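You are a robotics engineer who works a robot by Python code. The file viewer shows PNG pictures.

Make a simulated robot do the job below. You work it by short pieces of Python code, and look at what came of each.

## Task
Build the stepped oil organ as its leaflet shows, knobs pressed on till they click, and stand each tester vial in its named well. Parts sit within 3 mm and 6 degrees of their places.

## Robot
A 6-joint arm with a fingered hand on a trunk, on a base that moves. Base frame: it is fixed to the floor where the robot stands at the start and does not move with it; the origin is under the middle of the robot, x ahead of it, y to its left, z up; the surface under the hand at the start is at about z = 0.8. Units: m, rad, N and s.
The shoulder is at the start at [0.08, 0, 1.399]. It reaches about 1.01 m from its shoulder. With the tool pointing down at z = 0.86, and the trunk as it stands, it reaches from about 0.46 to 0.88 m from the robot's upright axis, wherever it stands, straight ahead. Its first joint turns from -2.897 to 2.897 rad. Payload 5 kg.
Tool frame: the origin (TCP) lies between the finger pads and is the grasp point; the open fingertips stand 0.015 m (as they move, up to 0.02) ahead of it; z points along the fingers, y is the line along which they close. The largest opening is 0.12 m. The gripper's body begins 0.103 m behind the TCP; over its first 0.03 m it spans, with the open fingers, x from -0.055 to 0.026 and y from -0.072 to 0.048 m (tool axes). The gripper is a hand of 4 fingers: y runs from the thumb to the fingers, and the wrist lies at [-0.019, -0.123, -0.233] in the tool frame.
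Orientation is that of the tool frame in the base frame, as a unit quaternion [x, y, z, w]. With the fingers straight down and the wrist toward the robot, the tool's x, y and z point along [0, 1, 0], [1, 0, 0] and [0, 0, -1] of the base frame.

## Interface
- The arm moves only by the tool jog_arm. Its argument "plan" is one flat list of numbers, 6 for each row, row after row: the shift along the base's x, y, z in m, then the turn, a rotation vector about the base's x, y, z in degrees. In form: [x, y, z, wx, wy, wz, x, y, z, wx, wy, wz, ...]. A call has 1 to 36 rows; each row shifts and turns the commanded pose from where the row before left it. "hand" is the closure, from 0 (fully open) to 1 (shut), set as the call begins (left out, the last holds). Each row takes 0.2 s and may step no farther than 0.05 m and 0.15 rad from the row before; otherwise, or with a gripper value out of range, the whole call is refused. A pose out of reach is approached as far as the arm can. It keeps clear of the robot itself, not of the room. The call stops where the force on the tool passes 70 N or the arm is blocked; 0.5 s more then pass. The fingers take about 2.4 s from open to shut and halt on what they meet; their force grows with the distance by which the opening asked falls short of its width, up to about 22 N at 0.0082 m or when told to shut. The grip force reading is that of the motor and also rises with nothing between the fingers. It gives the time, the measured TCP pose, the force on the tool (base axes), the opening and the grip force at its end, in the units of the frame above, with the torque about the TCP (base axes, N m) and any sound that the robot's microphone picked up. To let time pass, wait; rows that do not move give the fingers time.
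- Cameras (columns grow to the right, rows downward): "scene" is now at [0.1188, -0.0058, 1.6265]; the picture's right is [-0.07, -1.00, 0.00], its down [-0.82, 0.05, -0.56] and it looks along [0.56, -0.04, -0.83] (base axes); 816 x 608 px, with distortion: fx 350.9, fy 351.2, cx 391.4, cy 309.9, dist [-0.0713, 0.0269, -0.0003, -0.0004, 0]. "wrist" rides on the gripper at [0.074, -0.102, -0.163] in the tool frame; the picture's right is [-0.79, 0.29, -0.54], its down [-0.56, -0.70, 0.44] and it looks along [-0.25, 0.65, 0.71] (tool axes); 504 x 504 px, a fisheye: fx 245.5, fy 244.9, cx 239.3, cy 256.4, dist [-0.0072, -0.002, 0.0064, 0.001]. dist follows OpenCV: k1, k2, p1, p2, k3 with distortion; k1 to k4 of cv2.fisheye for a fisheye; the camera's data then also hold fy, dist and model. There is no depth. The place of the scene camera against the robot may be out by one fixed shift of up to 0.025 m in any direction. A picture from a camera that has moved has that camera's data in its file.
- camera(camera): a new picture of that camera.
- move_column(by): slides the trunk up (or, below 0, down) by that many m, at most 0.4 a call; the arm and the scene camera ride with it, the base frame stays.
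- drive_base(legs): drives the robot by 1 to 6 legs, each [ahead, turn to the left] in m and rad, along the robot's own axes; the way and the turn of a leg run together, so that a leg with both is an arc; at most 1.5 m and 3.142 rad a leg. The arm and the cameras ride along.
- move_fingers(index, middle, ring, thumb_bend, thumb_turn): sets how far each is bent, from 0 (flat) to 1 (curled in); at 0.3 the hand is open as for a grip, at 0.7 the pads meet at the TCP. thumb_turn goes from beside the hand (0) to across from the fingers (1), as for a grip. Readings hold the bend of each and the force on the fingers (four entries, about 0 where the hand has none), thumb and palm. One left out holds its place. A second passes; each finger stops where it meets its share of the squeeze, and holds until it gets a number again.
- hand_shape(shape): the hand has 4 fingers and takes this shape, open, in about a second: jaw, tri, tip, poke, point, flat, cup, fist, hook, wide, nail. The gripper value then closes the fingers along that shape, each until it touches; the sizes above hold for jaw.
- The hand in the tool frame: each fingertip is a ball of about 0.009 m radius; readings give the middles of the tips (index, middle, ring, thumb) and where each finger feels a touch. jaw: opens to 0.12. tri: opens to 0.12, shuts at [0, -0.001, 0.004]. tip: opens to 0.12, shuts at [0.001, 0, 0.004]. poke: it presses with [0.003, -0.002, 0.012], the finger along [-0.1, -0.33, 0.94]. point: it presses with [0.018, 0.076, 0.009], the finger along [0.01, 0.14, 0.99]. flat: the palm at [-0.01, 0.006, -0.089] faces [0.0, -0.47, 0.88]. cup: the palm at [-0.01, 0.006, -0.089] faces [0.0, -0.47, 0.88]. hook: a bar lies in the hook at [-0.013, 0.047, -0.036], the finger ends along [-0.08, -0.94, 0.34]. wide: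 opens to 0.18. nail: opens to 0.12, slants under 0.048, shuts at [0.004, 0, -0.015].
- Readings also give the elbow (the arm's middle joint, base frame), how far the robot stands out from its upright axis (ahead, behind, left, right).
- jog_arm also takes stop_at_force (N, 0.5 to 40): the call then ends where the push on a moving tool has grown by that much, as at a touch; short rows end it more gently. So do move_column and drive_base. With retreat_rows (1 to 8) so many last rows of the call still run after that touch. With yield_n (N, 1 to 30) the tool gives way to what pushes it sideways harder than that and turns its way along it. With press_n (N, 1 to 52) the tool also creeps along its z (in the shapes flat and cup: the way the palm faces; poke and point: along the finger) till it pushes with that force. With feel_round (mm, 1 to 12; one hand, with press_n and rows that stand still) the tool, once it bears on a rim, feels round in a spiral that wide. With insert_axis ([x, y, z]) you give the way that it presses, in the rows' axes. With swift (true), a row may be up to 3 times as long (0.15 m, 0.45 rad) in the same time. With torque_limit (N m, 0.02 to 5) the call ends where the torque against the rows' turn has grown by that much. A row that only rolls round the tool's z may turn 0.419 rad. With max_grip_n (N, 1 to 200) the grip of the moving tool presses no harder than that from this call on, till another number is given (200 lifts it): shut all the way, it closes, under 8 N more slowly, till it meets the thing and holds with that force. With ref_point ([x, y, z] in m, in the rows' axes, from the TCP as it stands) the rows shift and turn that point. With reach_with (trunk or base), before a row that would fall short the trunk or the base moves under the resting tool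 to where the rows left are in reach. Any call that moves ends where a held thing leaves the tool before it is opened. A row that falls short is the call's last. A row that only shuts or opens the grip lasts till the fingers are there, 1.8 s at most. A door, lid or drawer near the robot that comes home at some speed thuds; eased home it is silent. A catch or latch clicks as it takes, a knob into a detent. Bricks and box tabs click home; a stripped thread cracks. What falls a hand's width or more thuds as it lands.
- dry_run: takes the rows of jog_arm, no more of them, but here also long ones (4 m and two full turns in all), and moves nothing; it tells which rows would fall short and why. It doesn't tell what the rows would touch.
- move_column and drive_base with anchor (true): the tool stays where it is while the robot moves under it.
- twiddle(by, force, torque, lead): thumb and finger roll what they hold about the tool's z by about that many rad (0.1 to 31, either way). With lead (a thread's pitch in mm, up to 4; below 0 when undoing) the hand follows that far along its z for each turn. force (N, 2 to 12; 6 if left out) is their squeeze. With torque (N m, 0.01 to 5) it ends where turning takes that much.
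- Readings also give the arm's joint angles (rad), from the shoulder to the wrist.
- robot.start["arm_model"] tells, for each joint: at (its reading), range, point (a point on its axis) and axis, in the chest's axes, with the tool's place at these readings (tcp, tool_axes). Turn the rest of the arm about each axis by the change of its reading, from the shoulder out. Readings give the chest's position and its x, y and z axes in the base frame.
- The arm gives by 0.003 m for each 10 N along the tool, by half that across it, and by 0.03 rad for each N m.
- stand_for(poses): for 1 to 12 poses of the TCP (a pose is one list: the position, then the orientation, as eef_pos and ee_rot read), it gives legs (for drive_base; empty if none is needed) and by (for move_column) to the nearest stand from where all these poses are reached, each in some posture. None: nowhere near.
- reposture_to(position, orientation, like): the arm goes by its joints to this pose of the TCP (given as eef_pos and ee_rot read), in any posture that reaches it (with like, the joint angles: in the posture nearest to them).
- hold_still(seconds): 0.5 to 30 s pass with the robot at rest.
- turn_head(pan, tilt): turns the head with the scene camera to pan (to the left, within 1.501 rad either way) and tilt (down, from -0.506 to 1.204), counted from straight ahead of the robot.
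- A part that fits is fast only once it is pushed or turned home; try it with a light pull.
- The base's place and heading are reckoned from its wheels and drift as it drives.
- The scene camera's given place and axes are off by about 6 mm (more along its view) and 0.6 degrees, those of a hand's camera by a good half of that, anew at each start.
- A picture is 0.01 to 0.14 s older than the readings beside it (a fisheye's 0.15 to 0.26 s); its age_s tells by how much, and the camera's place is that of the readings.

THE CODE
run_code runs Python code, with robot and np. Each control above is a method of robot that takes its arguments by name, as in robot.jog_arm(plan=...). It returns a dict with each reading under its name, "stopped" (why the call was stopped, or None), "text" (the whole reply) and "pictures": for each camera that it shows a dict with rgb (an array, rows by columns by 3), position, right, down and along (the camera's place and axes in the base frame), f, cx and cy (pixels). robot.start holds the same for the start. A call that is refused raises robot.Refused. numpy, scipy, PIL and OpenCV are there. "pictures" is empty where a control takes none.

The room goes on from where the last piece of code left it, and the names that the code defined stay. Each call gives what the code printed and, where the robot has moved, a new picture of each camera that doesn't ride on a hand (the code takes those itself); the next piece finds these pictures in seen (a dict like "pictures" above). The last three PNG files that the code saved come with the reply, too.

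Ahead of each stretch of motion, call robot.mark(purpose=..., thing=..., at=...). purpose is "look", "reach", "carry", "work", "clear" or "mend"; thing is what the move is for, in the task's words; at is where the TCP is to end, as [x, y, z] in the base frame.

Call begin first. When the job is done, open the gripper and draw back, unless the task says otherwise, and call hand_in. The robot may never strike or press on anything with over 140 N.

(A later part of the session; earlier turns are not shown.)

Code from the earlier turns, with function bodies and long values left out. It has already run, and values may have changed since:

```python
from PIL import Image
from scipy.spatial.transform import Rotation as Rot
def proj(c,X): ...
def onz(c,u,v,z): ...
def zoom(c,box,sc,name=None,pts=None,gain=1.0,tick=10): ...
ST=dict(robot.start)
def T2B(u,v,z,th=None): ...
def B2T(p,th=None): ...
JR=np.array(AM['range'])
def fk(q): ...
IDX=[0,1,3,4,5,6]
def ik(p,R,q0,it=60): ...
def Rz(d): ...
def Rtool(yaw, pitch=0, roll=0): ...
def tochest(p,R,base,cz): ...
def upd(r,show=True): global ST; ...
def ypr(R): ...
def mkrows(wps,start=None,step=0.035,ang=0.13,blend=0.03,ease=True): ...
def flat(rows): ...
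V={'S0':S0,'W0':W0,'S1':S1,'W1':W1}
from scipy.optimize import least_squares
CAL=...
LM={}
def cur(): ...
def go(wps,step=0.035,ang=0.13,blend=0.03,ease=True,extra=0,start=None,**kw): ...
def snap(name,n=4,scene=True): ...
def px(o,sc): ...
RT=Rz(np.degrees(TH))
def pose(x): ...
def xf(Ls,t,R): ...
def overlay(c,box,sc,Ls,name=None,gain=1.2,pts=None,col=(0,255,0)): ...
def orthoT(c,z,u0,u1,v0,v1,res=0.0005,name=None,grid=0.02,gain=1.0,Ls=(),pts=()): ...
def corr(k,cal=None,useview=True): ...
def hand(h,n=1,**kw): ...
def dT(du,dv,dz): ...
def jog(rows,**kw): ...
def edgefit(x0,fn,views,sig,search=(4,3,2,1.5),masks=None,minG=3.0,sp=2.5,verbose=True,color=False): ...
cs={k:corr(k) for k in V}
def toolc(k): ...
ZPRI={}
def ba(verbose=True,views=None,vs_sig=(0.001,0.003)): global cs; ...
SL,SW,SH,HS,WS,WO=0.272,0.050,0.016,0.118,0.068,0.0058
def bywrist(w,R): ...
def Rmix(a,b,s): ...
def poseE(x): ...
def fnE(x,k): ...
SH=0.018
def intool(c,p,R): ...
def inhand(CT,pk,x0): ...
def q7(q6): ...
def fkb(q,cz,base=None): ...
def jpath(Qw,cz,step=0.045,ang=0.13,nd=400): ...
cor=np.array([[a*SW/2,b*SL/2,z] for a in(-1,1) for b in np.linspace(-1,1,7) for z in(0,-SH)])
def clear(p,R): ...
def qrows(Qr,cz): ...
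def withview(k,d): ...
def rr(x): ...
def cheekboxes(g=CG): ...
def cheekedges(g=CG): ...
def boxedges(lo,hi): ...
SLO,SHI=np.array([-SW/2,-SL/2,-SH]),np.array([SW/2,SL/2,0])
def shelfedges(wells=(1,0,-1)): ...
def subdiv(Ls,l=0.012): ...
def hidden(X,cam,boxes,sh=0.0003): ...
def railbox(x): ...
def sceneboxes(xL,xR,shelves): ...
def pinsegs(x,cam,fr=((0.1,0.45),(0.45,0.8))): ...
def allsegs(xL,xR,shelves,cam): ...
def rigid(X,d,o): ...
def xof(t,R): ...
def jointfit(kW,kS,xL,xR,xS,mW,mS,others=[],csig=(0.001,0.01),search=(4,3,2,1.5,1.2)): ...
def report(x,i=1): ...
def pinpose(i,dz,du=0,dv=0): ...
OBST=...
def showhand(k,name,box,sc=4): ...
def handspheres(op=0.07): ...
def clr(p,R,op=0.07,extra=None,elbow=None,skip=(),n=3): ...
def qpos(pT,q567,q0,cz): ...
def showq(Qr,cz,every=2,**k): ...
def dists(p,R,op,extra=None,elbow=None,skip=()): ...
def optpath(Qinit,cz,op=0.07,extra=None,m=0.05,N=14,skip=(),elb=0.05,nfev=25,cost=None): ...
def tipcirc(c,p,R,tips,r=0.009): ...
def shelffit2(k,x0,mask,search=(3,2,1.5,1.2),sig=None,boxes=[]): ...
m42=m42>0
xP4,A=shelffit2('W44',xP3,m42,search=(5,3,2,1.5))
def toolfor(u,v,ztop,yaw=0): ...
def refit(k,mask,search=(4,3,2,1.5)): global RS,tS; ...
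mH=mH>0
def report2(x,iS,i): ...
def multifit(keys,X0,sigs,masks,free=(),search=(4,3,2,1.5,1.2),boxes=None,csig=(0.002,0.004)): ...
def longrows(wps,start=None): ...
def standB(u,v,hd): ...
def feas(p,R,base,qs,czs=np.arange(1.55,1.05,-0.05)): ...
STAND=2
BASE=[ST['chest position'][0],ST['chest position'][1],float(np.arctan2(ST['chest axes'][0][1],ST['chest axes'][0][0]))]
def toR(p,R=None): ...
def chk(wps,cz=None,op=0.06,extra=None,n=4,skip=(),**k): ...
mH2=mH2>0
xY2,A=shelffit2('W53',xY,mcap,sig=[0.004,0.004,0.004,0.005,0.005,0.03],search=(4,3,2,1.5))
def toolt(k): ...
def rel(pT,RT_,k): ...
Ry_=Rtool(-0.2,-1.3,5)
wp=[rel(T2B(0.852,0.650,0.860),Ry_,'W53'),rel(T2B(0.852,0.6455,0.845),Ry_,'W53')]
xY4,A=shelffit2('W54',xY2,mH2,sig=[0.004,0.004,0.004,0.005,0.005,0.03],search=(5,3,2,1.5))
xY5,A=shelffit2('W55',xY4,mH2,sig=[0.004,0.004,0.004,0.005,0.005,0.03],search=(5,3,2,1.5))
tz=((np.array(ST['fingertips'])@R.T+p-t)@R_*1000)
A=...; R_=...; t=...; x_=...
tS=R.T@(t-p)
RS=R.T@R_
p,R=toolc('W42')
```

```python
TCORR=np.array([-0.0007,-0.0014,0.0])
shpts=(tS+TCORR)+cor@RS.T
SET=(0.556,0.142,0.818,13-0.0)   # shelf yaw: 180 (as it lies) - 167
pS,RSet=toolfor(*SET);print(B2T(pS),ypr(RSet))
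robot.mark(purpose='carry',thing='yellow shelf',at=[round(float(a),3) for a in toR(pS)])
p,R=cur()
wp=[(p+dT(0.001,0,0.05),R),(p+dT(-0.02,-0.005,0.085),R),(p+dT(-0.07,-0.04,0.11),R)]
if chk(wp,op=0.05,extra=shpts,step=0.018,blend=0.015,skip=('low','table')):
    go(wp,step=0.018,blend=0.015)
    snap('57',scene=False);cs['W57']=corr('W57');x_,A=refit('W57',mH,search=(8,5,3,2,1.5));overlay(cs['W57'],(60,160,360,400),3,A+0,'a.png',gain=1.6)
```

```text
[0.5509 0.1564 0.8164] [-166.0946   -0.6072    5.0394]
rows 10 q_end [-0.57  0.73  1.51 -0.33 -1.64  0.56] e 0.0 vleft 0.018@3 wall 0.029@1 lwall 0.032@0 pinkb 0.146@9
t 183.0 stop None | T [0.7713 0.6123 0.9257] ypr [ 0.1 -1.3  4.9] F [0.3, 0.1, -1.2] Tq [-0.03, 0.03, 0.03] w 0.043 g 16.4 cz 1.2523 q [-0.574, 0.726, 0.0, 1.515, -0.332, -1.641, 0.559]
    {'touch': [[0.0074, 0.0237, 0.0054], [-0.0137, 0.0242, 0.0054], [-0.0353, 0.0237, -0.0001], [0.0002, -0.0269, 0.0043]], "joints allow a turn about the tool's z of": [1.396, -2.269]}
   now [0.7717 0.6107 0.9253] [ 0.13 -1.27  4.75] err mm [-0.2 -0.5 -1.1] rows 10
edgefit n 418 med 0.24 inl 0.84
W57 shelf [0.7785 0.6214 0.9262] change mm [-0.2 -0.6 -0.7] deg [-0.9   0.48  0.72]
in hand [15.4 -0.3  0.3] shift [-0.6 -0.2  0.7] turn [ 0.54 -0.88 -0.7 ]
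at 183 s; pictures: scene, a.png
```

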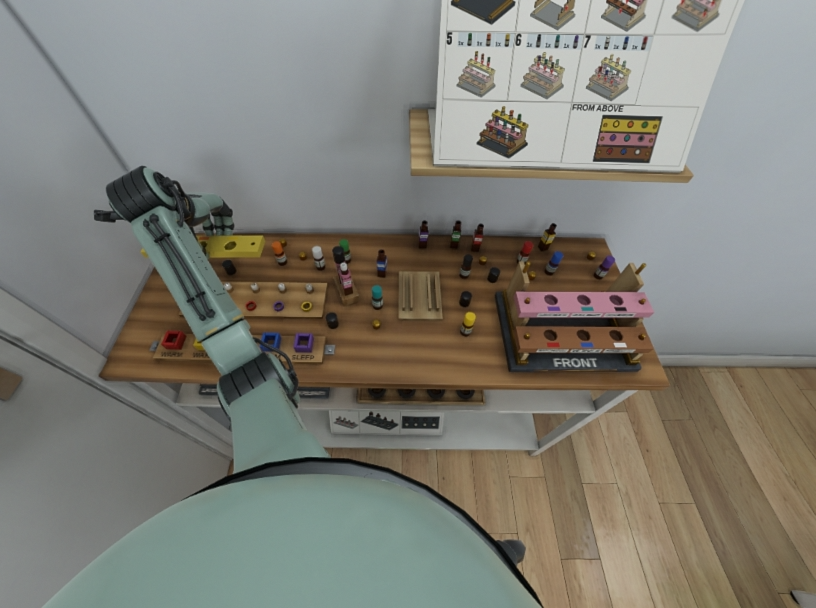

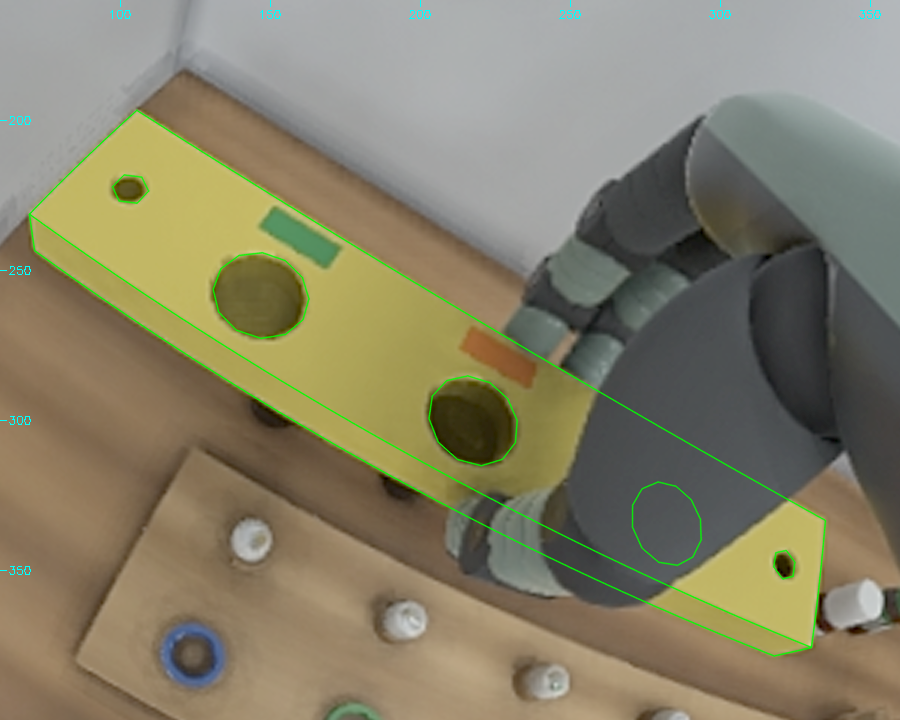

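```python
BASER=list(BASE) if 'BASER' not in globals() else BASER
s=CAL['stand'][STAND];b_=Rz(np.degrees(s[2]))@np.array([BASER[0],BASER[1],0])+[s[0],s[1],0];BASE=[b_[0],b_[1],BASER[2]+s[2]];print(BASER,BASE)
def qrows(Qr,cz):
    P=[fkb(q7(q),cz,BASER) for q in Qr]
    return np.array([np.r_[P[i+1][0]-P[i][0],Rot.from_matrix(P[i+1][1]@P[i][1].T).as_rotvec(degrees=True)] for i in range(len(P)-1)])
def chk(wps,cz=None,op=0.06,extra=None,n=4,skip=(),**k):
    cz=cz or ST['chest position'][2];rows=mkrows(wps,**k);p,R=cur();q=np.array(ST['joint angles']);worst={};qs_=[]
    for i,r in enumerate(rows):
        p=p+r[:3];R=Rot.from_rotvec(r[3:],degrees=True).as_matrix()@R
        q,e=ik(*tochest(p,R,BASER,cz),q);pp,RR,pts=fkb(q,cz);qs_.append(q[IDX])
        d=dists(pp,RR,op,extra,pts[3],skip)
        for nm,dd in zip([k_ for k_ in OBST if k_ not in skip],d):
            if nm not in worst or dd<worst[nm][0]: worst[nm]=(dd,i)
    print('rows',len(rows),'q_end',q[IDX].round(2),'q6 range',np.round([min(a[4] for a in qs_),max(a[4] for a in qs_)],2),'e',round(e,4),' '.join('%s %.3f@%d'%(a,b[0],b[1]) for a,b in sorted(worst.items(),key=lambda a:a[1][0])[:n]))
    r=robot.dry_run(plan=flat(rows));ok='every row is in reach' in r['text']
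    if not ok: print(r['text'])
    return ok
shpts=(tS+TCORR)+cor@RS.T
CZ=1.555
p,R,_=fkb(np.array(ST['joint angles']),ST['chest position'][2])
qa0,e=ik(*tochest(p,R,BASE,CZ),[-0.57,0.6,0,0.85,-0.4,-0.9,0.8]);print(qa0[IDX].round(2),e)
for z in(0.818,0.835,0.845):
    qe,e=ik(*tochest(*toolfor(SET[0],SET[1],z,SET[3]),BASE,CZ),[0.1,0.3,0,0.95,-0.2,-1.9,2.9]);print(z,qe[IDX].round(2),e)
Qi=[qa0[IDX]]
for a in [(0.68,0.52,0.96,150),(0.58,0.36,0.96,100),(0.545,0.22,0.91,50)]:
    q,e=ik(*tochest(*toolfor(*a),BASE,CZ),q7(Qi[-1]));Qi.append(q[IDX]);print(q[IDX].round(2),round(e,4),fk(q)[2][3].round(2))
qe,e=ik(*tochest(*toolfor(0.553,0.147,0.848,20),BASE,CZ),[0.1,0.3,0,0.95,-0.2,-1.9,2.9]);print(qe[IDX].round(2),e);Qi.append(qe[IDX])
OBST['cups']=([0.53,0.30,0],[0.62,0.72,0.84]);OBST['low']=([0.62,-0.39,0],[0.95,0.82,0.832])
Qo=optpath(Qi,CZ,op=0.05,extra=shpts,m=0.04,cost=lambda p,R:4*np.linalg.norm((R@RS)[:2,2]))
Qr=jpath(Qo,CZ,step=0.04,ang=0.12);print(len(Qr));showq(Qr,CZ,op=0.05,extra=shpts)
```

```text
[0.132, 0.1844, -0.09795717731690791] [np.float64(0.135907917955109), np.float64(0.1845444086138146), np.float64(-0.10605673782707185)]
[-0.57  0.59  0.85 -0.43 -0.89  0.87] 0.0
0.818 [ 0.04  0.34  0.92 -0.22 -1.9   2.98] 0.0
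0.835 [ 0.04  0.32  1.01 -0.22 -1.96  2.96] 0.0
0.845 [ 0.04  0.31  1.06 -0.22 -2.    2.95] 0.0
[-0.65  0.26  1.47 -0.6  -1.42  1.28] 0.0 [ 0.19  0.09 -0.38]
[-0.61  0.09  1.7  -0.68 -1.97  1.9 ] 0.0 [ 0.14  0.04 -0.4 ]
[-0.27  0.11  1.52 -0.47 -2.01  2.49] 0.053 [ 0.16  0.02 -0.4 ]
[ 0.01  0.27  1.13 -0.28 -2.01  2.86] 0.0
opt 6.1s 0.42
26
[-0.57  0.59  0.85 -0.43 -0.89  0.87] [0.778 0.607 0.927] vleft 0.048(35) lwall 0.072(36) low 0.075(37) elb [0.31 0.11 1.24]
[-0.57  0.5   1.03 -0.48 -1.04  1.  ] [0.766 0.57  0.936] vleft 0.065(33) low 0.086(23) lwall 0.107(36) elb [0.28 0.09 1.22]
[-0.57  0.4   1.23 -0.55 -1.25  1.17] [0.743 0.521 0.951] pinkb 0.061(35) vleft 0.080(0) low 0.102(23) elb [0.25 0.08 1.2 ]
[-0.56  0.33  1.39 -0.61 -1.44  1.33] [0.717 0.472 0.965] pinkb 0.059(35) vleft 0.091(25) cups 0.108(49) elb [0.23 0.07 1.18]
[-0.55  0.27  1.51 -0.66 -1.62  1.47] [0.69  0.423 0.978] pinkb 0.057(2) vleft 0.096(23) cups 0.121(49) elb [0.21 0.05 1.17]
[-0.51  0.23  1.59 -0.69 -1.77  1.59] [0.665 0.374 0.987] pinkb 0.054(29) vleft 0.106(23) cups 0.130(49) elb [0.2  0.04 1.17]
[-0.44  0.2   1.65 -0.7  -1.9   1.71] [0.644 0.322 0.991] pinkb 0.049(27) vleft 0.111(23) vteal 0.125(0) elb [0.19 0.03 1.16]
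[-0.35  0.17  1.65 -0.7  -1.96  1.85] [0.629 0.269 0.98 ] pinkb 0.040(39) bblue 0.091(23) vteal 0.099(27) elb [0.18 0.02 1.16]
[-0.25  0.15  1.56 -0.65 -1.96  2.03] [0.609 0.221 0.94 ] pinkb 0.052(39) bblue 0.056(37) vteal 0.060(39) elb [0.18 0.01 1.16]
[-0.16  0.16  1.45 -0.58 -1.96  2.23] [0.589 0.185 0.904] vteal 0.056(41) low 0.056(27) cups 0.066(49) elb [ 0.18 -0.    1.16]
[-0.09  0.18  1.34 -0.51 -1.96  2.43] [0.575 0.16  0.879] vyel 0.022(25) low 0.032(41) cups 0.050(49) elb [ 0.19 -0.01  1.16]
[-0.02  0.21  1.24 -0.42 -1.96  2.64] [0.562 0.147 0.859] vyel 0.011(22) low 0.013(41) cups 0.039(49) elb [ 0.2  -0.02  1.17]
[ 0.    0.25  1.15 -0.31 -2.    2.82] [0.549 0.156 0.848] vyel 0.000(36) low 0.001(37) cups 0.022(49) elb [ 0.22 -0.02  1.17]
[ 0.01  0.27  1.13 -0.28 -2.01  2.86] [0.546 0.16  0.847] vyel 0.000(36) low 0.000(37) cups 0.017(49) elb [ 0.22 -0.02  1.17]
at 183 s; pictures: none, as the robot has not moved
```

```python
zoom(V['S53'],(260,225,440,345),6,'a.png',gain=1.3)
zoom(V['S53'],(440,215,660,345),5,'b.png',gain=1.3)
zoom(V['W51'],(20,115,250,310),5,'c.png',gain=1.3)
```

```text
at 183 s; pictures: a.png, b.png, c.png
```

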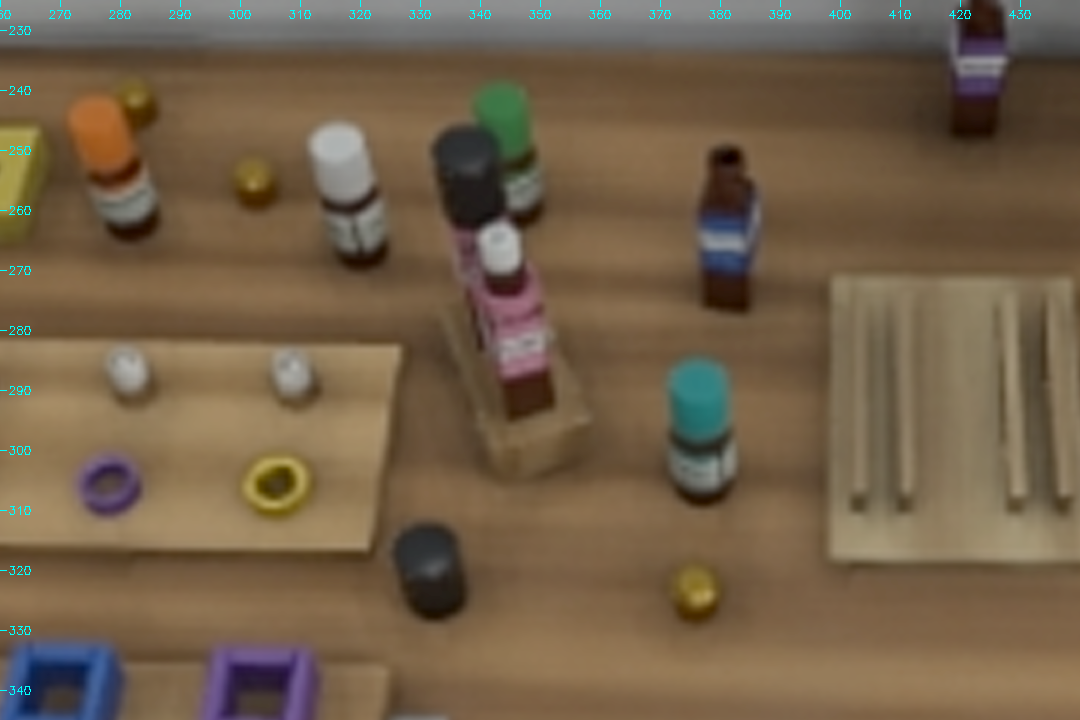

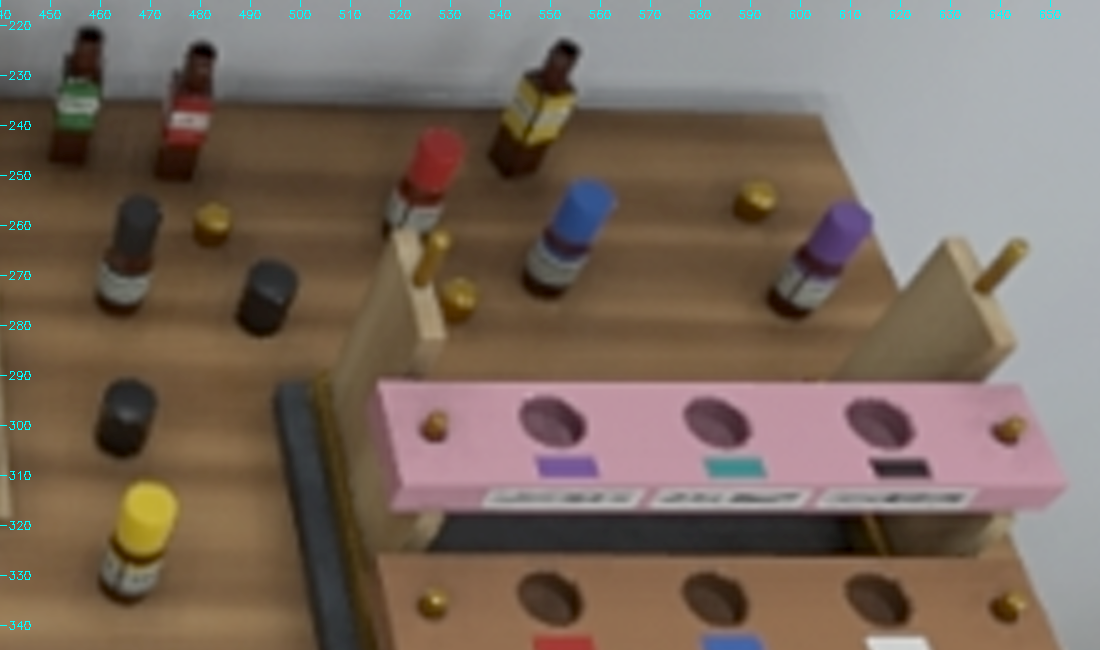

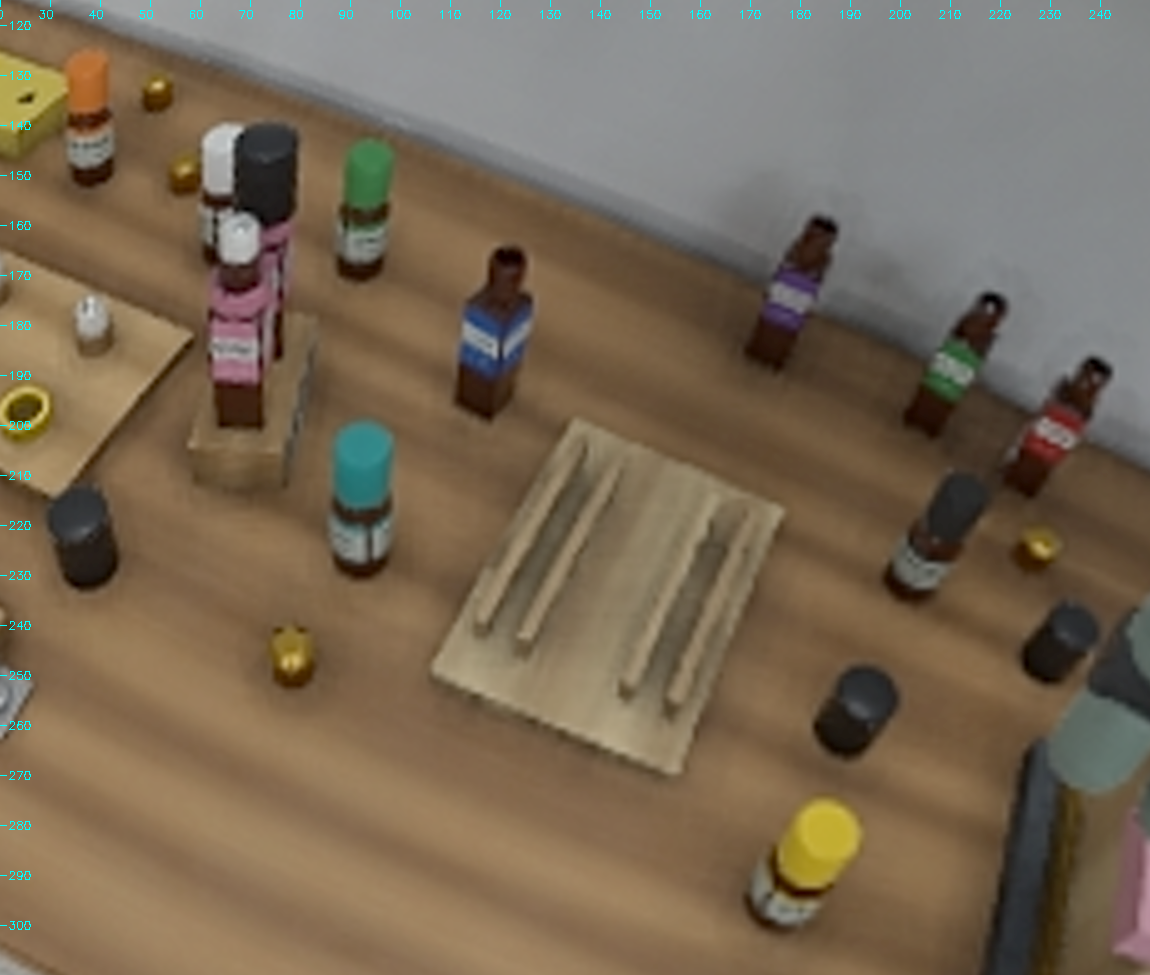

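```python
a_=px((260,225),6);b_=px((440,215),5)
pk=dict(orange=a_(130,217),white=a_(360,245),green=a_(519,203),teal=a_(703,480),k1=a_(137,110),k2=a_(255,191),k3=a_(697,600),black=b_(121,295),yellow=b_(127,580),red=b_(408,228),blue=b_(546,279),purple=b_(793,300),k4=b_(211,230),k5=b_(458,305),k6=b_(753,206))
POS={n:B2T(onz(cs['S53'],*uv,0.80)) for n,uv in pk.items()}
def cylsil(cam,b,ax,r,z0,z1,bot=True,top=True,nA=5,f=(0.0,1.0)):
    # outline of a cylinder on axis b+ax*z
    d=cam-b;d=d-ax*(d@ax);D=np.linalg.norm(d);e1=d/D;e2=np.cross(ax,e1);al=np.arccos(min(r/D,0.99))
    pt=lambda a,z:b+ax*z+r*(np.cos(a)*e1+np.sin(a)*e2)
    Ls=[(pt(s*al,z0+(z1-z0)*f[0]),pt(s*al,z0+(z1-z0)*f[1])) for s in(1,-1)]
    if bot: an=np.linspace(-al,al,nA+1);Ls+=[(pt(an[i],z0),pt(an[i+1],z0)) for i in range(nA)]
    if top: an=np.linspace(al,2*np.pi-al,nA+1);Ls+=[(pt(an[i],z1),pt(an[i+1],z1)) for i in range(nA)]
    return Ls
UP=np.array([0,0,1.])
VG=np.array([0.0113,0.0345,0.0104,0.0435,0.0665])   # body r, body h, cap r, cap z0, cap z1
KG=np.array([0.008,0.014])
def vialsil(cam,b,g=None,ax=UP):
    g=VG if g is None else g
    return cylsil(cam,b,ax,g[0],0,g[1],top=False,nA=4)+cylsil(cam,b,ax,g[2],g[3],g[4],nA=4)
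def knobsil(cam,b,g=None,ax=UP):
    g=KG if g is None else g
    return cylsil(cam,b,ax,g[0],0,g[1],nA=4)
def crop(k,X,half,sc,Ls=(),gain=1.4):
    u=proj(cs[k],X).round().astype(int);return overlay(cs[k],(u[0]-half,u[1]-half,u[0]+half,u[1]+half),sc,Ls,gain=gain)
def sheet(ims,name,ncol=4):
    while len(ims)%ncol: ims=ims+[np.zeros_like(ims[0])]
    Image.fromarray(np.vstack([np.hstack(ims[i:i+ncol]) for i in range(0,len(ims),ncol)])).save(name)
ims=[crop(k,T2B(*POS[n])+[0,0,0.033],32,5,vialsil(cs[k]['position'],T2B(*POS[n]))) for k,n in[('W49','yellow'),('W42','yellow'),('W42','teal'),('W51','yellow'),('W55','orange'),('W41','yellow')]]
sheet(ims,'a.png',3)
ims=[crop(k,T2B(*POS[n])+[0,0,0.007],16,10,knobsil(cs[k]['position'],T2B(*POS[n]))) for k,n in[('W42','k3'),('W44','k3'),('W49','k5'),('W51','k3'),('W54','k1'),('W55','k1')]]
sheet(ims,'b.png',3)
print({n:p[:2].round(4).tolist() for n,p in POS.items()})
```

```text
{'orange': [0.8389, 0.4838], 'white': [0.8234, 0.3811], 'green': [0.848, 0.315], 'teal': [0.7026, 0.2298], 'k1': [0.9035, 0.4933], 'k2': [0.8543, 0.4314], 'k3': [0.6472, 0.2301], 'black': [0.8004, 0.0143], 'yellow': [0.6336, 0.0288], 'red': [0.8485, -0.1416], 'blue': [0.8149, -0.2069], 'purple': [0.8034, -0.334], 'k4': [0.8451, -0.0374], 'k5': [0.7967, -0.157], 'k6': [0.8684, -0.3334]}
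at 183 s; pictures: a.png, b.png
```

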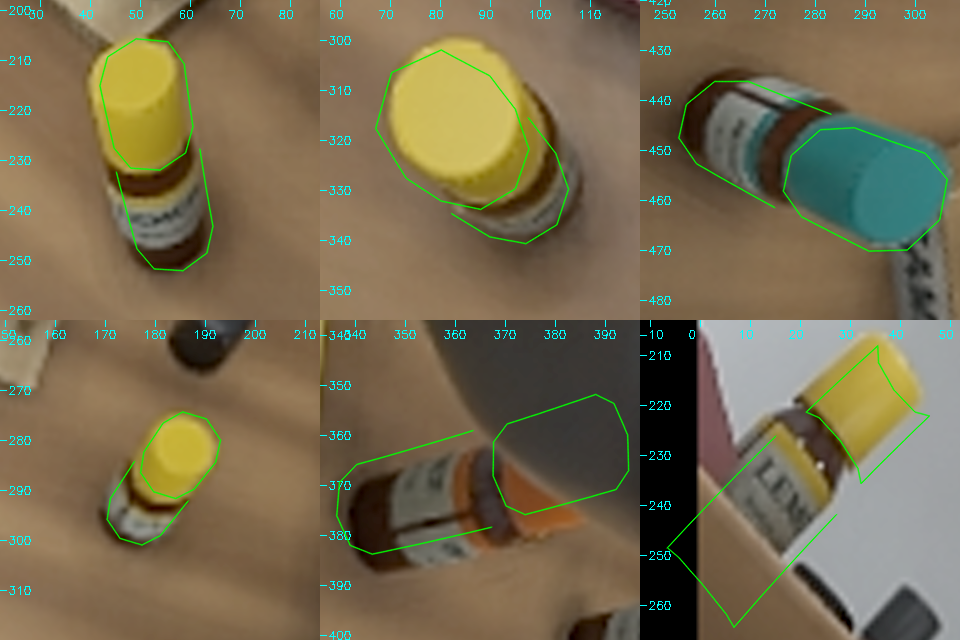

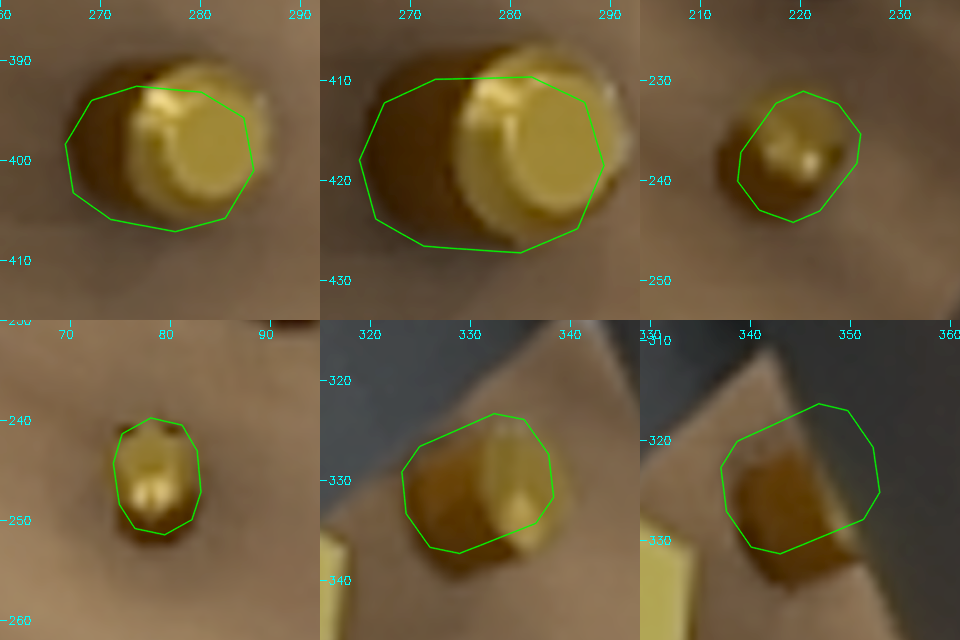

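```python
def cylsil(cam,b,ax,r,z0,z1,bot=True,top=True,nA=5,f=(0.0,1.0)):
    d=cam-b;d=d-ax*(d@ax);D=np.linalg.norm(d);e1=d/D;e2=np.cross(ax,e1);al=np.arccos(min(r/D,0.99))
    pt=lambda a,z,k=1:b+ax*z+k*r*(np.cos(a)*e1+np.sin(a)*e2)
    Ls=[(pt(s*al,z0+(z1-z0)*f[0]),pt(s*al,z0+(z1-z0)*f[1])) for s in(1,-1)]
    k=1/np.cos(np.pi/2/nA)**0.66
    if bot: an=np.linspace(-al,al,nA+1);Ls+=[(pt(an[i],z0,k),pt(an[i+1],z0,k)) for i in range(nA)]
    if top: an=np.linspace(al,2*np.pi-al,nA+1);Ls+=[(pt(an[i],z1,k),pt(an[i+1],z1,k)) for i in range(nA)]
    return Ls
def knobsil(cam,b,g=None,ax=UP):
    g=KG if g is None else g
    return cylsil(cam,b,ax,g[0],0,g[1],nA=5)
def vialsil(cam,b,g=None,ax=UP):
    g=VG if g is None else g
    return cylsil(cam,b,ax,g[0],0,g[1],top=False,nA=5)+cylsil(cam,b,ax,g[2],g[3],g[4],nA=5)
def shapefit(pairs,g0,sil,gs):
    views={k+'|'+n:cs[k] for k,n in pairs};keys=list(views);ng=len(g0)
    def fn(x,kk):
        i=keys.index(kk);return sil(views[kk]['position'],T2B(x[ng+2*i],x[ng+2*i+1],0.80),x[:ng])
    x=edgefit(np.r_[g0,np.ravel([POS[n][:2] for k,n in pairs])],fn,views,list(gs)+[0.004]*(2*len(pairs)),search=(4,3,2,1.5,1.2),sp=1.2)
    print(x[:ng].round(4),[(kk,x[ng+2*i:ng+2*i+2].round(4).tolist()) for i,kk in enumerate(keys)]);return x,fn,keys
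pairs=[('W49','yellow'),('W42','yellow'),('W42','teal'),('W51','yellow'),('W46','yellow'),('W51','teal'),('W54','orange'),('W50','yellow')]
x,fn,keys=shapefit(pairs,VG,vialsil,[0.002]*5);VG=x[:5]
sheet([crop(k,T2B(*POS[n])+[0,0,0.033],32,4,fn(x,k+'|'+n)) for k,n in pairs],'a.png',4)
pairs=[('W42','k3'),('W44','k3'),('W49','k5'),('W51','k3'),('W54','k1'),('W43','k3'),('W45','k3'),('W48','k5')]
x,fn,keys=shapefit(pairs,np.array([0.0085,0.014]),knobsil,[0.002]*2);KG=x[:2]
sheet([crop(k,T2B(*POS[n])+[0,0,0.007],18,7,fn(x,k+'|'+n)) for k,n in pairs],'b.png',4)
```

```text
edgefit n 725 med 0.19 inl 0.87
[0.0117 0.0345 0.0106 0.0424 0.0654] [('W49|yellow', [0.6323, 0.0308]), ('W42|yellow', [0.6311, 0.0305]), ('W42|teal', [0.7008, 0.2304]), ('W51|yellow', [0.6317, 0.0302]), ('W46|yellow', [0.6339, 0.0294]), ('W51|teal', [0.7011, 0.2294]), ('W54|orange', [0.8367, 0.4804]), ('W50|yellow', [0.6305, 0.0321])]
edgefit n 322 med 0.25 inl 0.77
[0.0087 0.0144] [('W42|k3', [0.6446, 0.2303]), ('W44|k3', [0.645, 0.2304]), ('W49|k5', [0.7947, -0.1543]), ('W51|k3', [0.6448, 0.2294]), ('W54|k1', [0.9011, 0.4916]), ('W43|k3', [0.6454, 0.229]), ('W45|k3', [0.6453, 0.2306]), ('W48|k5', [0.7935, -0.1529])]
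at 183 s; pictures: a.png, b.png
```

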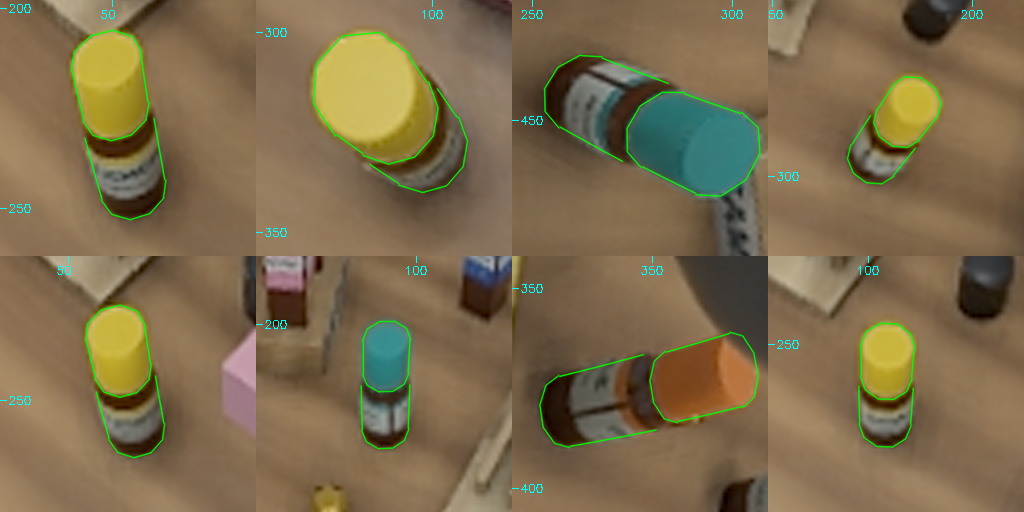

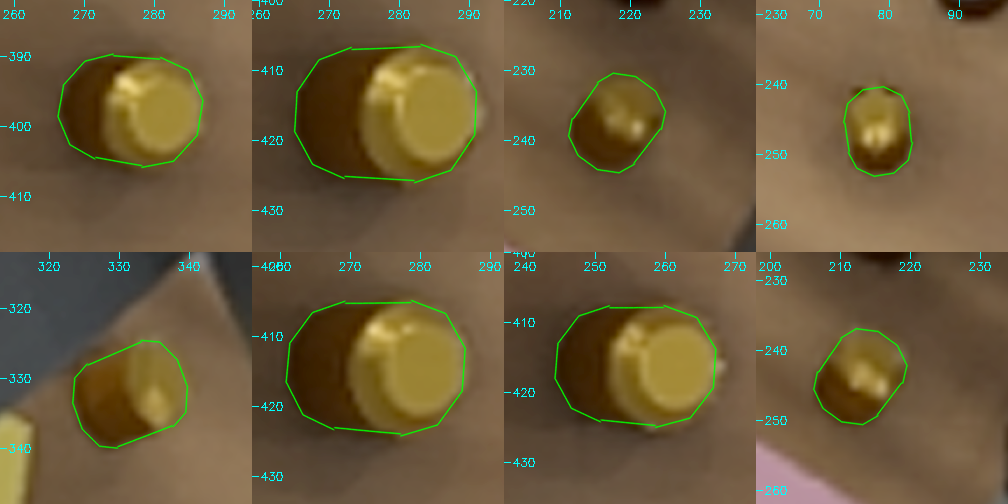

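```python
POS['yellow']=np.array([0.632,0.0305,0.8]);POS['teal']=np.array([0.701,0.230,0.8]);POS['k3']=np.array([0.645,0.230,0.8]);POS['orange']=np.array([0.8367,0.4808,0.8]);POS['k1']=np.array([0.9011,0.4916,0.8]);POS['k5']=np.array([0.794,-0.154,0.8])
OBST['vyel']=([0.620,0.0185,0],[0.644,0.0425,0.866]);OBST['vteal']=([0.689,0.218,0],[0.713,0.242,0.866]);OBST['low']=([0.66,-0.39,0],[0.95,0.82,0.832]);OBST['k3']=([0.636,0.221,0],[0.654,0.239,0.817])
OBST['cups']=([0.53,0.298,0],[0.66,0.72,0.84]);OBST['org1']=([0.53,-0.335,0],[0.61,-0.046,0.888]);OBST['org2']=([0.605,-0.335,0],[0.67,-0.046,0.928]);OBST['org3']=([0.663,-0.335,0],[0.74,-0.046,0.968])
cor=np.array([[a*SW/2,b*SL/2,z] for a in(-1,1) for b in np.linspace(-1,1,13) for z in(-SH,)]+[[a*SW/2,b*SL/2,0] for a in(-1,1) for b in(-1,0,1)])
shpts=(tS+TCORR)+cor@RS.T
SET=(0.548,0.128,0.818,13)
for z in(0.818,0.832):
    qe,e=ik(*tochest(*toolfor(SET[0],SET[1],z,SET[3]),BASE,CZ),[0.1,0.3,0,0.95,-0.2,-1.9,2.9]);p,R,pts=fkb(qe,CZ);print(z,qe[IDX].round(2),e,clr(p,R,0.06,shpts,n=5))
Qi=list(Qo[:-2:2])+[qe[IDX]]
Qo=optpath(Qi,CZ,op=0.05,extra=shpts,m=0.035,N=18,cost=lambda p,R:4*np.linalg.norm((R@RS)[:2,2]))
Qr=jpath(Qo,CZ,step=0.04,ang=0.12);print(len(Qr));showq(Qr,CZ,every=1,op=0.05,extra=shpts)
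```

```text
0.818 [ 0.07  0.32  0.96 -0.23 -1.91  2.94] 0.0 table 0.000(17) vyel 0.022(31) cups 0.032(42) org1 0.036(43) org2 0.047(46)
0.832 [ 0.07  0.3   1.03 -0.24 -1.96  2.93] 0.0 table 0.014(17) vyel 0.022(31) cups 0.032(42) org1 0.036(43) org2 0.047(46)
opt 8.9s 2.685
28
[-0.57  0.59  0.85 -0.43 -0.89  0.87] [0.778 0.607 0.927] vleft 0.048(33) lwall 0.072(51) low 0.075(35) elb [0.31 0.11 1.24]
[-0.57  0.56  0.91 -0.45 -0.94  0.91] [0.775 0.595 0.929] vleft 0.052(33) low 0.079(35) lwall 0.083(51) elb [0.3  0.1  1.23]
[-0.57  0.5   1.02 -0.48 -1.03  1.  ] [0.767 0.571 0.935] vleft 0.062(31) low 0.086(22) cups 0.098(47) elb [0.29 0.09 1.22]
[-0.56  0.45  1.13 -0.52 -1.13  1.09] [0.757 0.546 0.942] vleft 0.068(1) pinkb 0.083(34) cups 0.092(47) elb [0.27 0.09 1.21]
[-0.56  0.41  1.22 -0.55 -1.23  1.17] [0.746 0.521 0.948] pinkb 0.061(34) vleft 0.076(0) cups 0.092(47) elb [0.26 0.08 1.2 ]
[-0.56  0.37  1.29 -0.58 -1.32  1.25] [0.734 0.497 0.954] pinkb 0.046(34) vleft 0.082(27) cups 0.097(46) elb [0.24 0.07 1.19]
[-0.56  0.34  1.36 -0.61 -1.42  1.32] [0.721 0.474 0.96 ] pinkb 0.053(34) vleft 0.084(25) cups 0.104(45) elb [0.23 0.07 1.18]
[-0.55  0.31  1.42 -0.63 -1.5   1.4 ] [0.708 0.451 0.966] pinkb 0.060(32) vleft 0.085(24) cups 0.109(33) elb [0.22 0.06 1.18]
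[-0.54  0.28  1.47 -0.65 -1.59  1.46] [0.696 0.428 0.971] pinkb 0.052(2) vleft 0.089(22) cups 0.114(43) elb [0.22 0.06 1.18]
[-0.53  0.26  1.51 -0.67 -1.67  1.53] [0.684 0.404 0.976] pinkb 0.047(1) vleft 0.094(22) cups 0.119(43) elb [0.21 0.05 1.17]
[-0.51  0.25  1.55 -0.68 -1.74  1.59] [0.673 0.381 0.979] pinkb 0.046(0) vleft 0.098(22) cups 0.123(42) elb [0.21 0.05 1.17]
[-0.49  0.23  1.58 -0.69 -1.81  1.65] [0.662 0.358 0.983] pinkb 0.042(27) vleft 0.101(22) cups 0.126(42) elb [0.2  0.04 1.17]
[-0.46  0.22  1.59 -0.69 -1.87  1.72] [0.653 0.335 0.983] pinkb 0.041(26) vleft 0.102(22) vteal 0.122(0) elb [0.2  0.04 1.17]
[-0.42  0.21  1.6  -0.69 -1.91  1.78] [0.646 0.311 0.983] pinkb 0.041(26) vleft 0.102(22) vteal 0.112(27) elb [0.2  0.03 1.17]
[-0.38  0.2   1.6  -0.69 -1.94  1.85] [0.639 0.287 0.978] pinkb 0.038(38) bblue 0.093(22) vteal 0.098(26) elb [0.2  0.02 1.16]
[-0.33  0.19  1.59 -0.68 -1.96  1.93] [0.634 0.263 0.971] pinkb 0.031(38) bblue 0.083(22) vteal 0.089(26) elb [0.19 0.02 1.16]
[-0.28  0.18  1.55 -0.65 -1.96  2.02] [0.622 0.236 0.949] pinkb 0.029(38) bblue 0.062(35) vteal 0.068(39) elb [0.19 0.01 1.16]
[-0.24  0.18  1.49 -0.62 -1.96  2.11] [0.612 0.217 0.929] vteal 0.047(38) bblue 0.047(35) pinkb 0.058(38) elb [0.19 0.01 1.16]
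[-0.19  0.18  1.43 -0.58 -1.96  2.21] [0.601 0.2   0.909] vteal 0.041(39) cups 0.060(46) low 0.060(25) elb [0.19 0.   1.16]
[-0.15  0.19  1.38 -0.55 -1.96  2.3 ] [0.595 0.185 0.895] low 0.047(24) cups 0.050(47) vteal 0.054(39) elb [ 0.2  -0.    1.16]
[-0.1   0.21  1.33 -0.52 -1.95  2.39] [0.591 0.166 0.885] low 0.038(24) vyel 0.039(23) cups 0.045(47) elb [ 0.2  -0.01  1.16]
[-0.04  0.22  1.29 -0.51 -1.95  2.45] [0.584 0.142 0.879] vyel 0.007(24) low 0.033(38) cups 0.054(47) elb [ 0.21 -0.02  1.17]
[ 0.02  0.23  1.26 -0.5  -1.96  2.52] [0.573 0.118 0.875] vyel 0.002(24) org2 0.029(22) low 0.030(37) elb [ 0.21 -0.02  1.17]
[ 0.03  0.25  1.22 -0.47 -1.95  2.64] [0.579 0.115 0.872] vyel 0.009(24) org2 0.019(22) low 0.032(37) elb [ 0.22 -0.03  1.17]
[ 0.05  0.26  1.17 -0.39 -1.96  2.74] [0.568 0.122 0.858] vyel 0.000(37) low 0.019(35) org2 0.021(22) elb [ 0.22 -0.03  1.17]
[ 0.08  0.25  1.14 -0.31 -1.97  2.79] [0.543 0.129 0.841] vyel 0.009(36) table 0.023(22) org1 0.025(48) elb [ 0.21 -0.03  1.17]
[ 0.08  0.26  1.08 -0.25 -1.97  2.87] [0.533 0.137 0.831] table 0.011(35) vyel 0.028(36) org1 0.032(48) elb [ 0.22 -0.04  1.17]
[ 0.07  0.3   1.03 -0.24 -1.96  2.93] [0.543 0.142 0.831] table 0.014(22) vyel 0.022(36) cups 0.032(47) elb [ 0.23 -0.04  1.18]
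[ 0.07  0.3   1.03 -0.24 -1.96  2.93] [0.543 0.142 0.831] table 0.014(22) vyel 0.022(36) cups 0.032(47) elb [ 0.23 -0.04  1.18]
at 183 s; pictures: none, as the robot has not moved
```

```python
SET=(0.542,0.150,0.818,16)
qe,e=ik(*tochest(*toolfor(SET[0],SET[1],0.830,SET[3]),BASE,CZ),[0.1,0.3,0,0.95,-0.2,-1.9,2.9]);print(qe[IDX].round(2),e)
Qi=list(Qo[:9:2])
def ikp(p,R,q0,cz):
    lo=JR[IDX,0]+0.04;hi=JR[IDX,1]-0.04
    def rr(a):
        pp,RR,_=fkb(q7(a),cz);return np.r_[(pp-p)*10,Rot.from_matrix(RR@R.T).as_rotvec()]
    return least_squares(rr,np.clip(q0,lo+1e-3,hi-1e-3),bounds=(lo,hi)).x
for a in [(0.60,0.30,0.955,90),(0.55,0.23,0.90,60),(0.53,0.18,0.86,36)]:
    Qi.append(ikp(*toolfor(*a),Qi[-1],CZ))
Qi.append(qe[IDX])
Qo2=optpath(Qi,CZ,op=0.05,extra=shpts,m=0.035,N=18,cost=lambda p,R:3*np.linalg.norm((R@RS)[:2,2]))
Qr=jpath(Qo2,CZ,step=0.04,ang=0.12);print(len(Qr));showq(Qr[6:],CZ,every=1,op=0.05,extra=shpts)
print([round(float(np.degrees(np.linalg.norm((fkb(q7(q),CZ)[1]@RS)[:2,2]))),1) for q in Qr])
orthoT(cs['W51'],0.80,0.46,0.74,-0.08,0.38,res=0.0005,name='a.png',gain=1.3,Ls=xf(boxedges(SLO,SHI),T2B(*SET[:3]),RT@Rz(SET[3])))
```

```text
[ 0.01  0.27  1.07 -0.24 -1.97  2.94] 0.0
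opt 7.6s 0.491
27
[-0.54  0.29  1.4  -0.61 -1.41  1.31] [0.714 0.455 0.954] pinkb 0.045(33) vleft 0.075(24) cups 0.097(34) elb [0.22 0.06 1.18]
[-0.53  0.26  1.48 -0.63 -1.5   1.38] [0.699 0.427 0.96 ] pinkb 0.042(2) vleft 0.078(23) cups 0.103(33) elb [0.21 0.05 1.17]
[-0.51  0.22  1.54 -0.65 -1.58  1.44] [0.683 0.4   0.966] pinkb 0.037(1) vleft 0.084(22) cups 0.109(31) elb [0.2  0.04 1.17]
[-0.49  0.19  1.6  -0.67 -1.67  1.5 ] [0.667 0.373 0.971] pinkb 0.038(0) vleft 0.089(22) cups 0.114(30) elb [0.19 0.03 1.16]
[-0.47  0.16  1.65 -0.68 -1.74  1.56] [0.651 0.347 0.976] pinkb 0.036(26) vleft 0.095(22) cups 0.119(29) elb [0.18 0.03 1.16]
[-0.45  0.13  1.7  -0.69 -1.81  1.62] [0.634 0.321 0.979] pinkb 0.037(23) vleft 0.100(22) vteal 0.116(0) elb [0.17 0.02 1.16]
[-0.42  0.1   1.74 -0.7  -1.87  1.68] [0.618 0.296 0.98 ] pinkb 0.039(24) vleft 0.107(22) vteal 0.107(26) elb [0.16 0.02 1.15]
[-0.39  0.07  1.77 -0.7  -1.92  1.75] [0.601 0.271 0.979] pinkb 0.038(36) vteal 0.098(25) bblue 0.098(22) elb [0.14 0.01 1.15]
[-0.35  0.04  1.78 -0.7  -1.95  1.84] [0.583 0.247 0.97 ] pinkb 0.031(36) vteal 0.089(24) bblue 0.096(22) elb [0.13 0.   1.15]
[-0.32 -0.01  1.77 -0.67 -1.96  1.94] [0.558 0.226 0.949] pinkb 0.039(35) vteal 0.068(36) bblue 0.095(35) elb [ 0.12 -0.    1.15]
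[-0.3  -0.04  1.74 -0.64 -1.96  2.05] [0.532 0.213 0.923] vteal 0.044(35) pinkb 0.071(35) low 0.075(22) elb [ 0.1  -0.    1.15]
[-0.29 -0.06  1.69 -0.59 -1.96  2.19] [0.509 0.204 0.897] low 0.049(35) vteal 0.052(35) k3 0.072(37) elb [ 0.09 -0.01  1.15]
[-0.27 -0.07  1.63 -0.55 -1.96  2.31] [0.494 0.198 0.877] low 0.035(35) table 0.060(27) vyel 0.067(22) elb [ 0.09 -0.01  1.15]
[-0.24 -0.05  1.57 -0.5  -1.96  2.43] [0.489 0.194 0.863] low 0.035(35) table 0.047(27) vyel 0.052(22) elb [ 0.1  -0.01  1.15]
[-0.21 -0.01  1.51 -0.46 -1.96  2.53] [0.494 0.192 0.854] low 0.035(35) table 0.037(27) vyel 0.043(22) elb [ 0.11 -0.    1.15]
[-0.17  0.03  1.44 -0.42 -1.96  2.62] [0.504 0.19  0.847] table 0.030(43) low 0.034(35) vyel 0.037(22) elb [ 0.13 -0.    1.15]
[-0.13  0.09  1.36 -0.37 -1.96  2.71] [0.516 0.187 0.843] table 0.025(28) low 0.032(35) vyel 0.034(22) elb [ 0.16 -0.01  1.15]
[-0.09  0.15  1.27 -0.33 -1.97  2.79] [0.526 0.182 0.838] table 0.020(29) vyel 0.021(51) cups 0.033(46) elb [ 0.18 -0.01  1.16]
[-0.04  0.21  1.17 -0.28 -1.97  2.87] [0.533 0.174 0.833] vyel 0.005(35) table 0.015(47) cups 0.019(47) elb [ 0.2  -0.02  1.16]
[-0.    0.25  1.1  -0.25 -1.97  2.91] [0.536 0.167 0.83 ] cups 0.010(47) vyel 0.012(35) table 0.013(30) elb [ 0.22 -0.02  1.17]
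[ 0.01  0.27  1.07 -0.24 -1.97  2.94] [0.536 0.164 0.829] cups 0.010(47) table 0.012(22) vyel 0.017(35) elb [ 0.22 -0.03  1.17]
[ 0.01  0.27  1.07 -0.24 -1.97  2.94] [0.536 0.164 0.829] cups 0.010(47) table 0.012(22) vyel 0.017(35) elb [ 0.22 -0.03  1.17]
[1.1, 0.8, 0.4, 0.2, 0.1, 0.1, 0.1, 0.1, 0.1, 0.2, 0.2, 0.1, 0.3, 0.7, 1.2, 0.9, 0.4, 0.5, 0.7, 1.4, 2.3, 3.0, 3.3, 2.8, 1.8, 0.7, 0.0]
at 183 s; pictures: a.png
```

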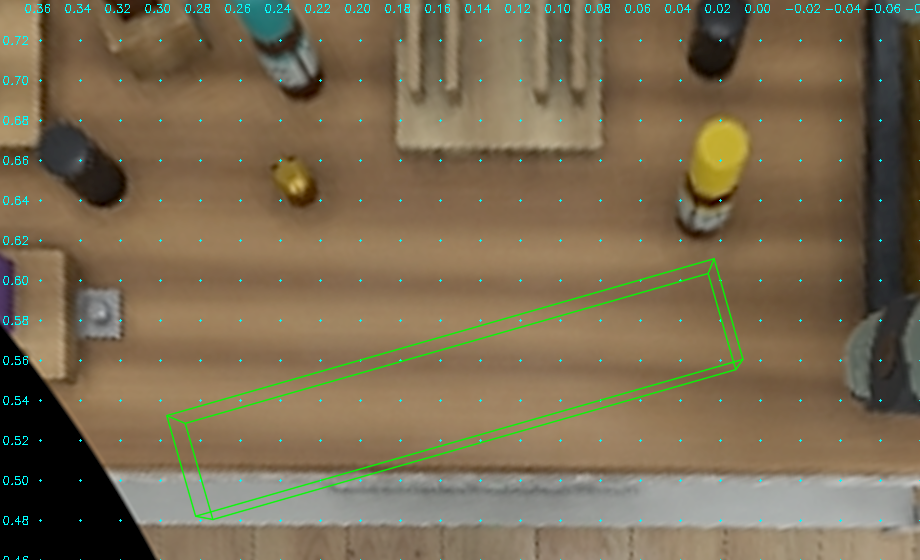

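```python
OBST['cups']=([0.545,0.32,0],[0.66,0.72,0.84])
SET=(0.541,0.156,0.818,17)
qe=ikp(*toolfor(0.529,0.160,0.833,19),qe[IDX],CZ);print(qe.round(2))
Qo3=optpath(list(Qo2[:-2])+[qe],CZ,op=0.05,extra=shpts,m=0.035,N=18,cost=lambda p,R:3*np.linalg.norm((R@RS)[:2,2]))
Qr=jpath(Qo3,CZ,step=0.04,ang=0.12);print(len(Qr));showq(Qr[-10:],CZ,every=1,op=0.05,extra=shpts)
mn=min(dists(*fkb(q7(q),CZ)[:2],0.05,shpts,skip=('table',)).min() for q in Qr);print(mn)
if mn>0.015:
    upd(robot.move_column(by=round(CZ-ST['chest position'][2],3),anchor=True))
    print(np.array(ST['joint angles'])[IDX]-Qo3[0], ST['chest position'][2])
    Qo3[0]=np.array(ST['joint angles'])[IDX];CZ=ST['chest position'][2]
    Qr=jpath(Qo3,CZ,step=0.04,ang=0.12);rows=qrows(Qr,CZ)
    d=robot.dry_run(plan=flat(rows));print(len(rows),d['text'])
    snap('58',scene=False);cs['W58']=corr('W58');x_,A=refit('W58',mH,search=(8,5,3,2,1.5));overlay(cs['W58'],(60,160,360,400),3,A+0,'a.png',gain=1.6)
```

```text
[-0.03  0.19  1.18 -0.25 -1.97  2.91]
opt 6.9s 0.417
26
[-0.27 -0.04  1.73 -0.64 -1.96  2.06] [0.533 0.201 0.922] vteal 0.052(35) low 0.074(36) pinkb 0.088(35) elb [ 0.1  -0.    1.15]
[-0.25 -0.06  1.68 -0.6  -1.96  2.19] [0.51  0.192 0.897] low 0.049(35) vteal 0.068(35) vyel 0.071(22) elb [ 0.09 -0.01  1.15]
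[-0.23 -0.06  1.62 -0.55 -1.96  2.32] [0.496 0.186 0.876] low 0.035(35) vyel 0.050(22) table 0.060(42) elb [ 0.09 -0.01  1.15]
[-0.21 -0.04  1.55 -0.5  -1.96  2.44] [0.491 0.184 0.861] low 0.035(35) vyel 0.040(22) table 0.044(42) elb [ 0.1  -0.01  1.15]
[-0.18  0.    1.48 -0.46 -1.96  2.55] [0.498 0.185 0.852] low 0.035(35) table 0.035(42) vyel 0.036(22) elb [ 0.12 -0.01  1.15]
[-0.15  0.05  1.42 -0.41 -1.96  2.65] [0.509 0.185 0.846] table 0.029(28) low 0.033(35) vyel 0.033(22) elb [ 0.14 -0.01  1.15]
[-0.12  0.1   1.34 -0.36 -1.96  2.75] [0.519 0.184 0.842] table 0.024(45) vyel 0.030(35) low 0.035(35) elb [ 0.16 -0.01  1.15]
[-0.08  0.15  1.27 -0.31 -1.97  2.83] [0.524 0.18  0.836] vyel 0.015(35) table 0.017(46) low 0.044(35) elb [ 0.18 -0.01  1.16]
[-0.04  0.18  1.21 -0.27 -1.97  2.89] [0.524 0.175 0.831] table 0.013(47) vyel 0.014(35) cups 0.046(47) elb [ 0.19 -0.02  1.16]
[-0.03  0.19  1.18 -0.25 -1.97  2.91] [0.523 0.173 0.829] table 0.011(47) vyel 0.020(35) cups 0.044(47) elb [ 0.2  -0.02  1.16]
[-0.03  0.19  1.18 -0.25 -1.97  2.91] [0.523 0.173 0.829] table 0.011(47) vyel 0.020(35) cups 0.044(47) elb [ 0.2  -0.02  1.16]
0.01448442950709944
at 183 s; pictures: none, as the robot has not moved
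```

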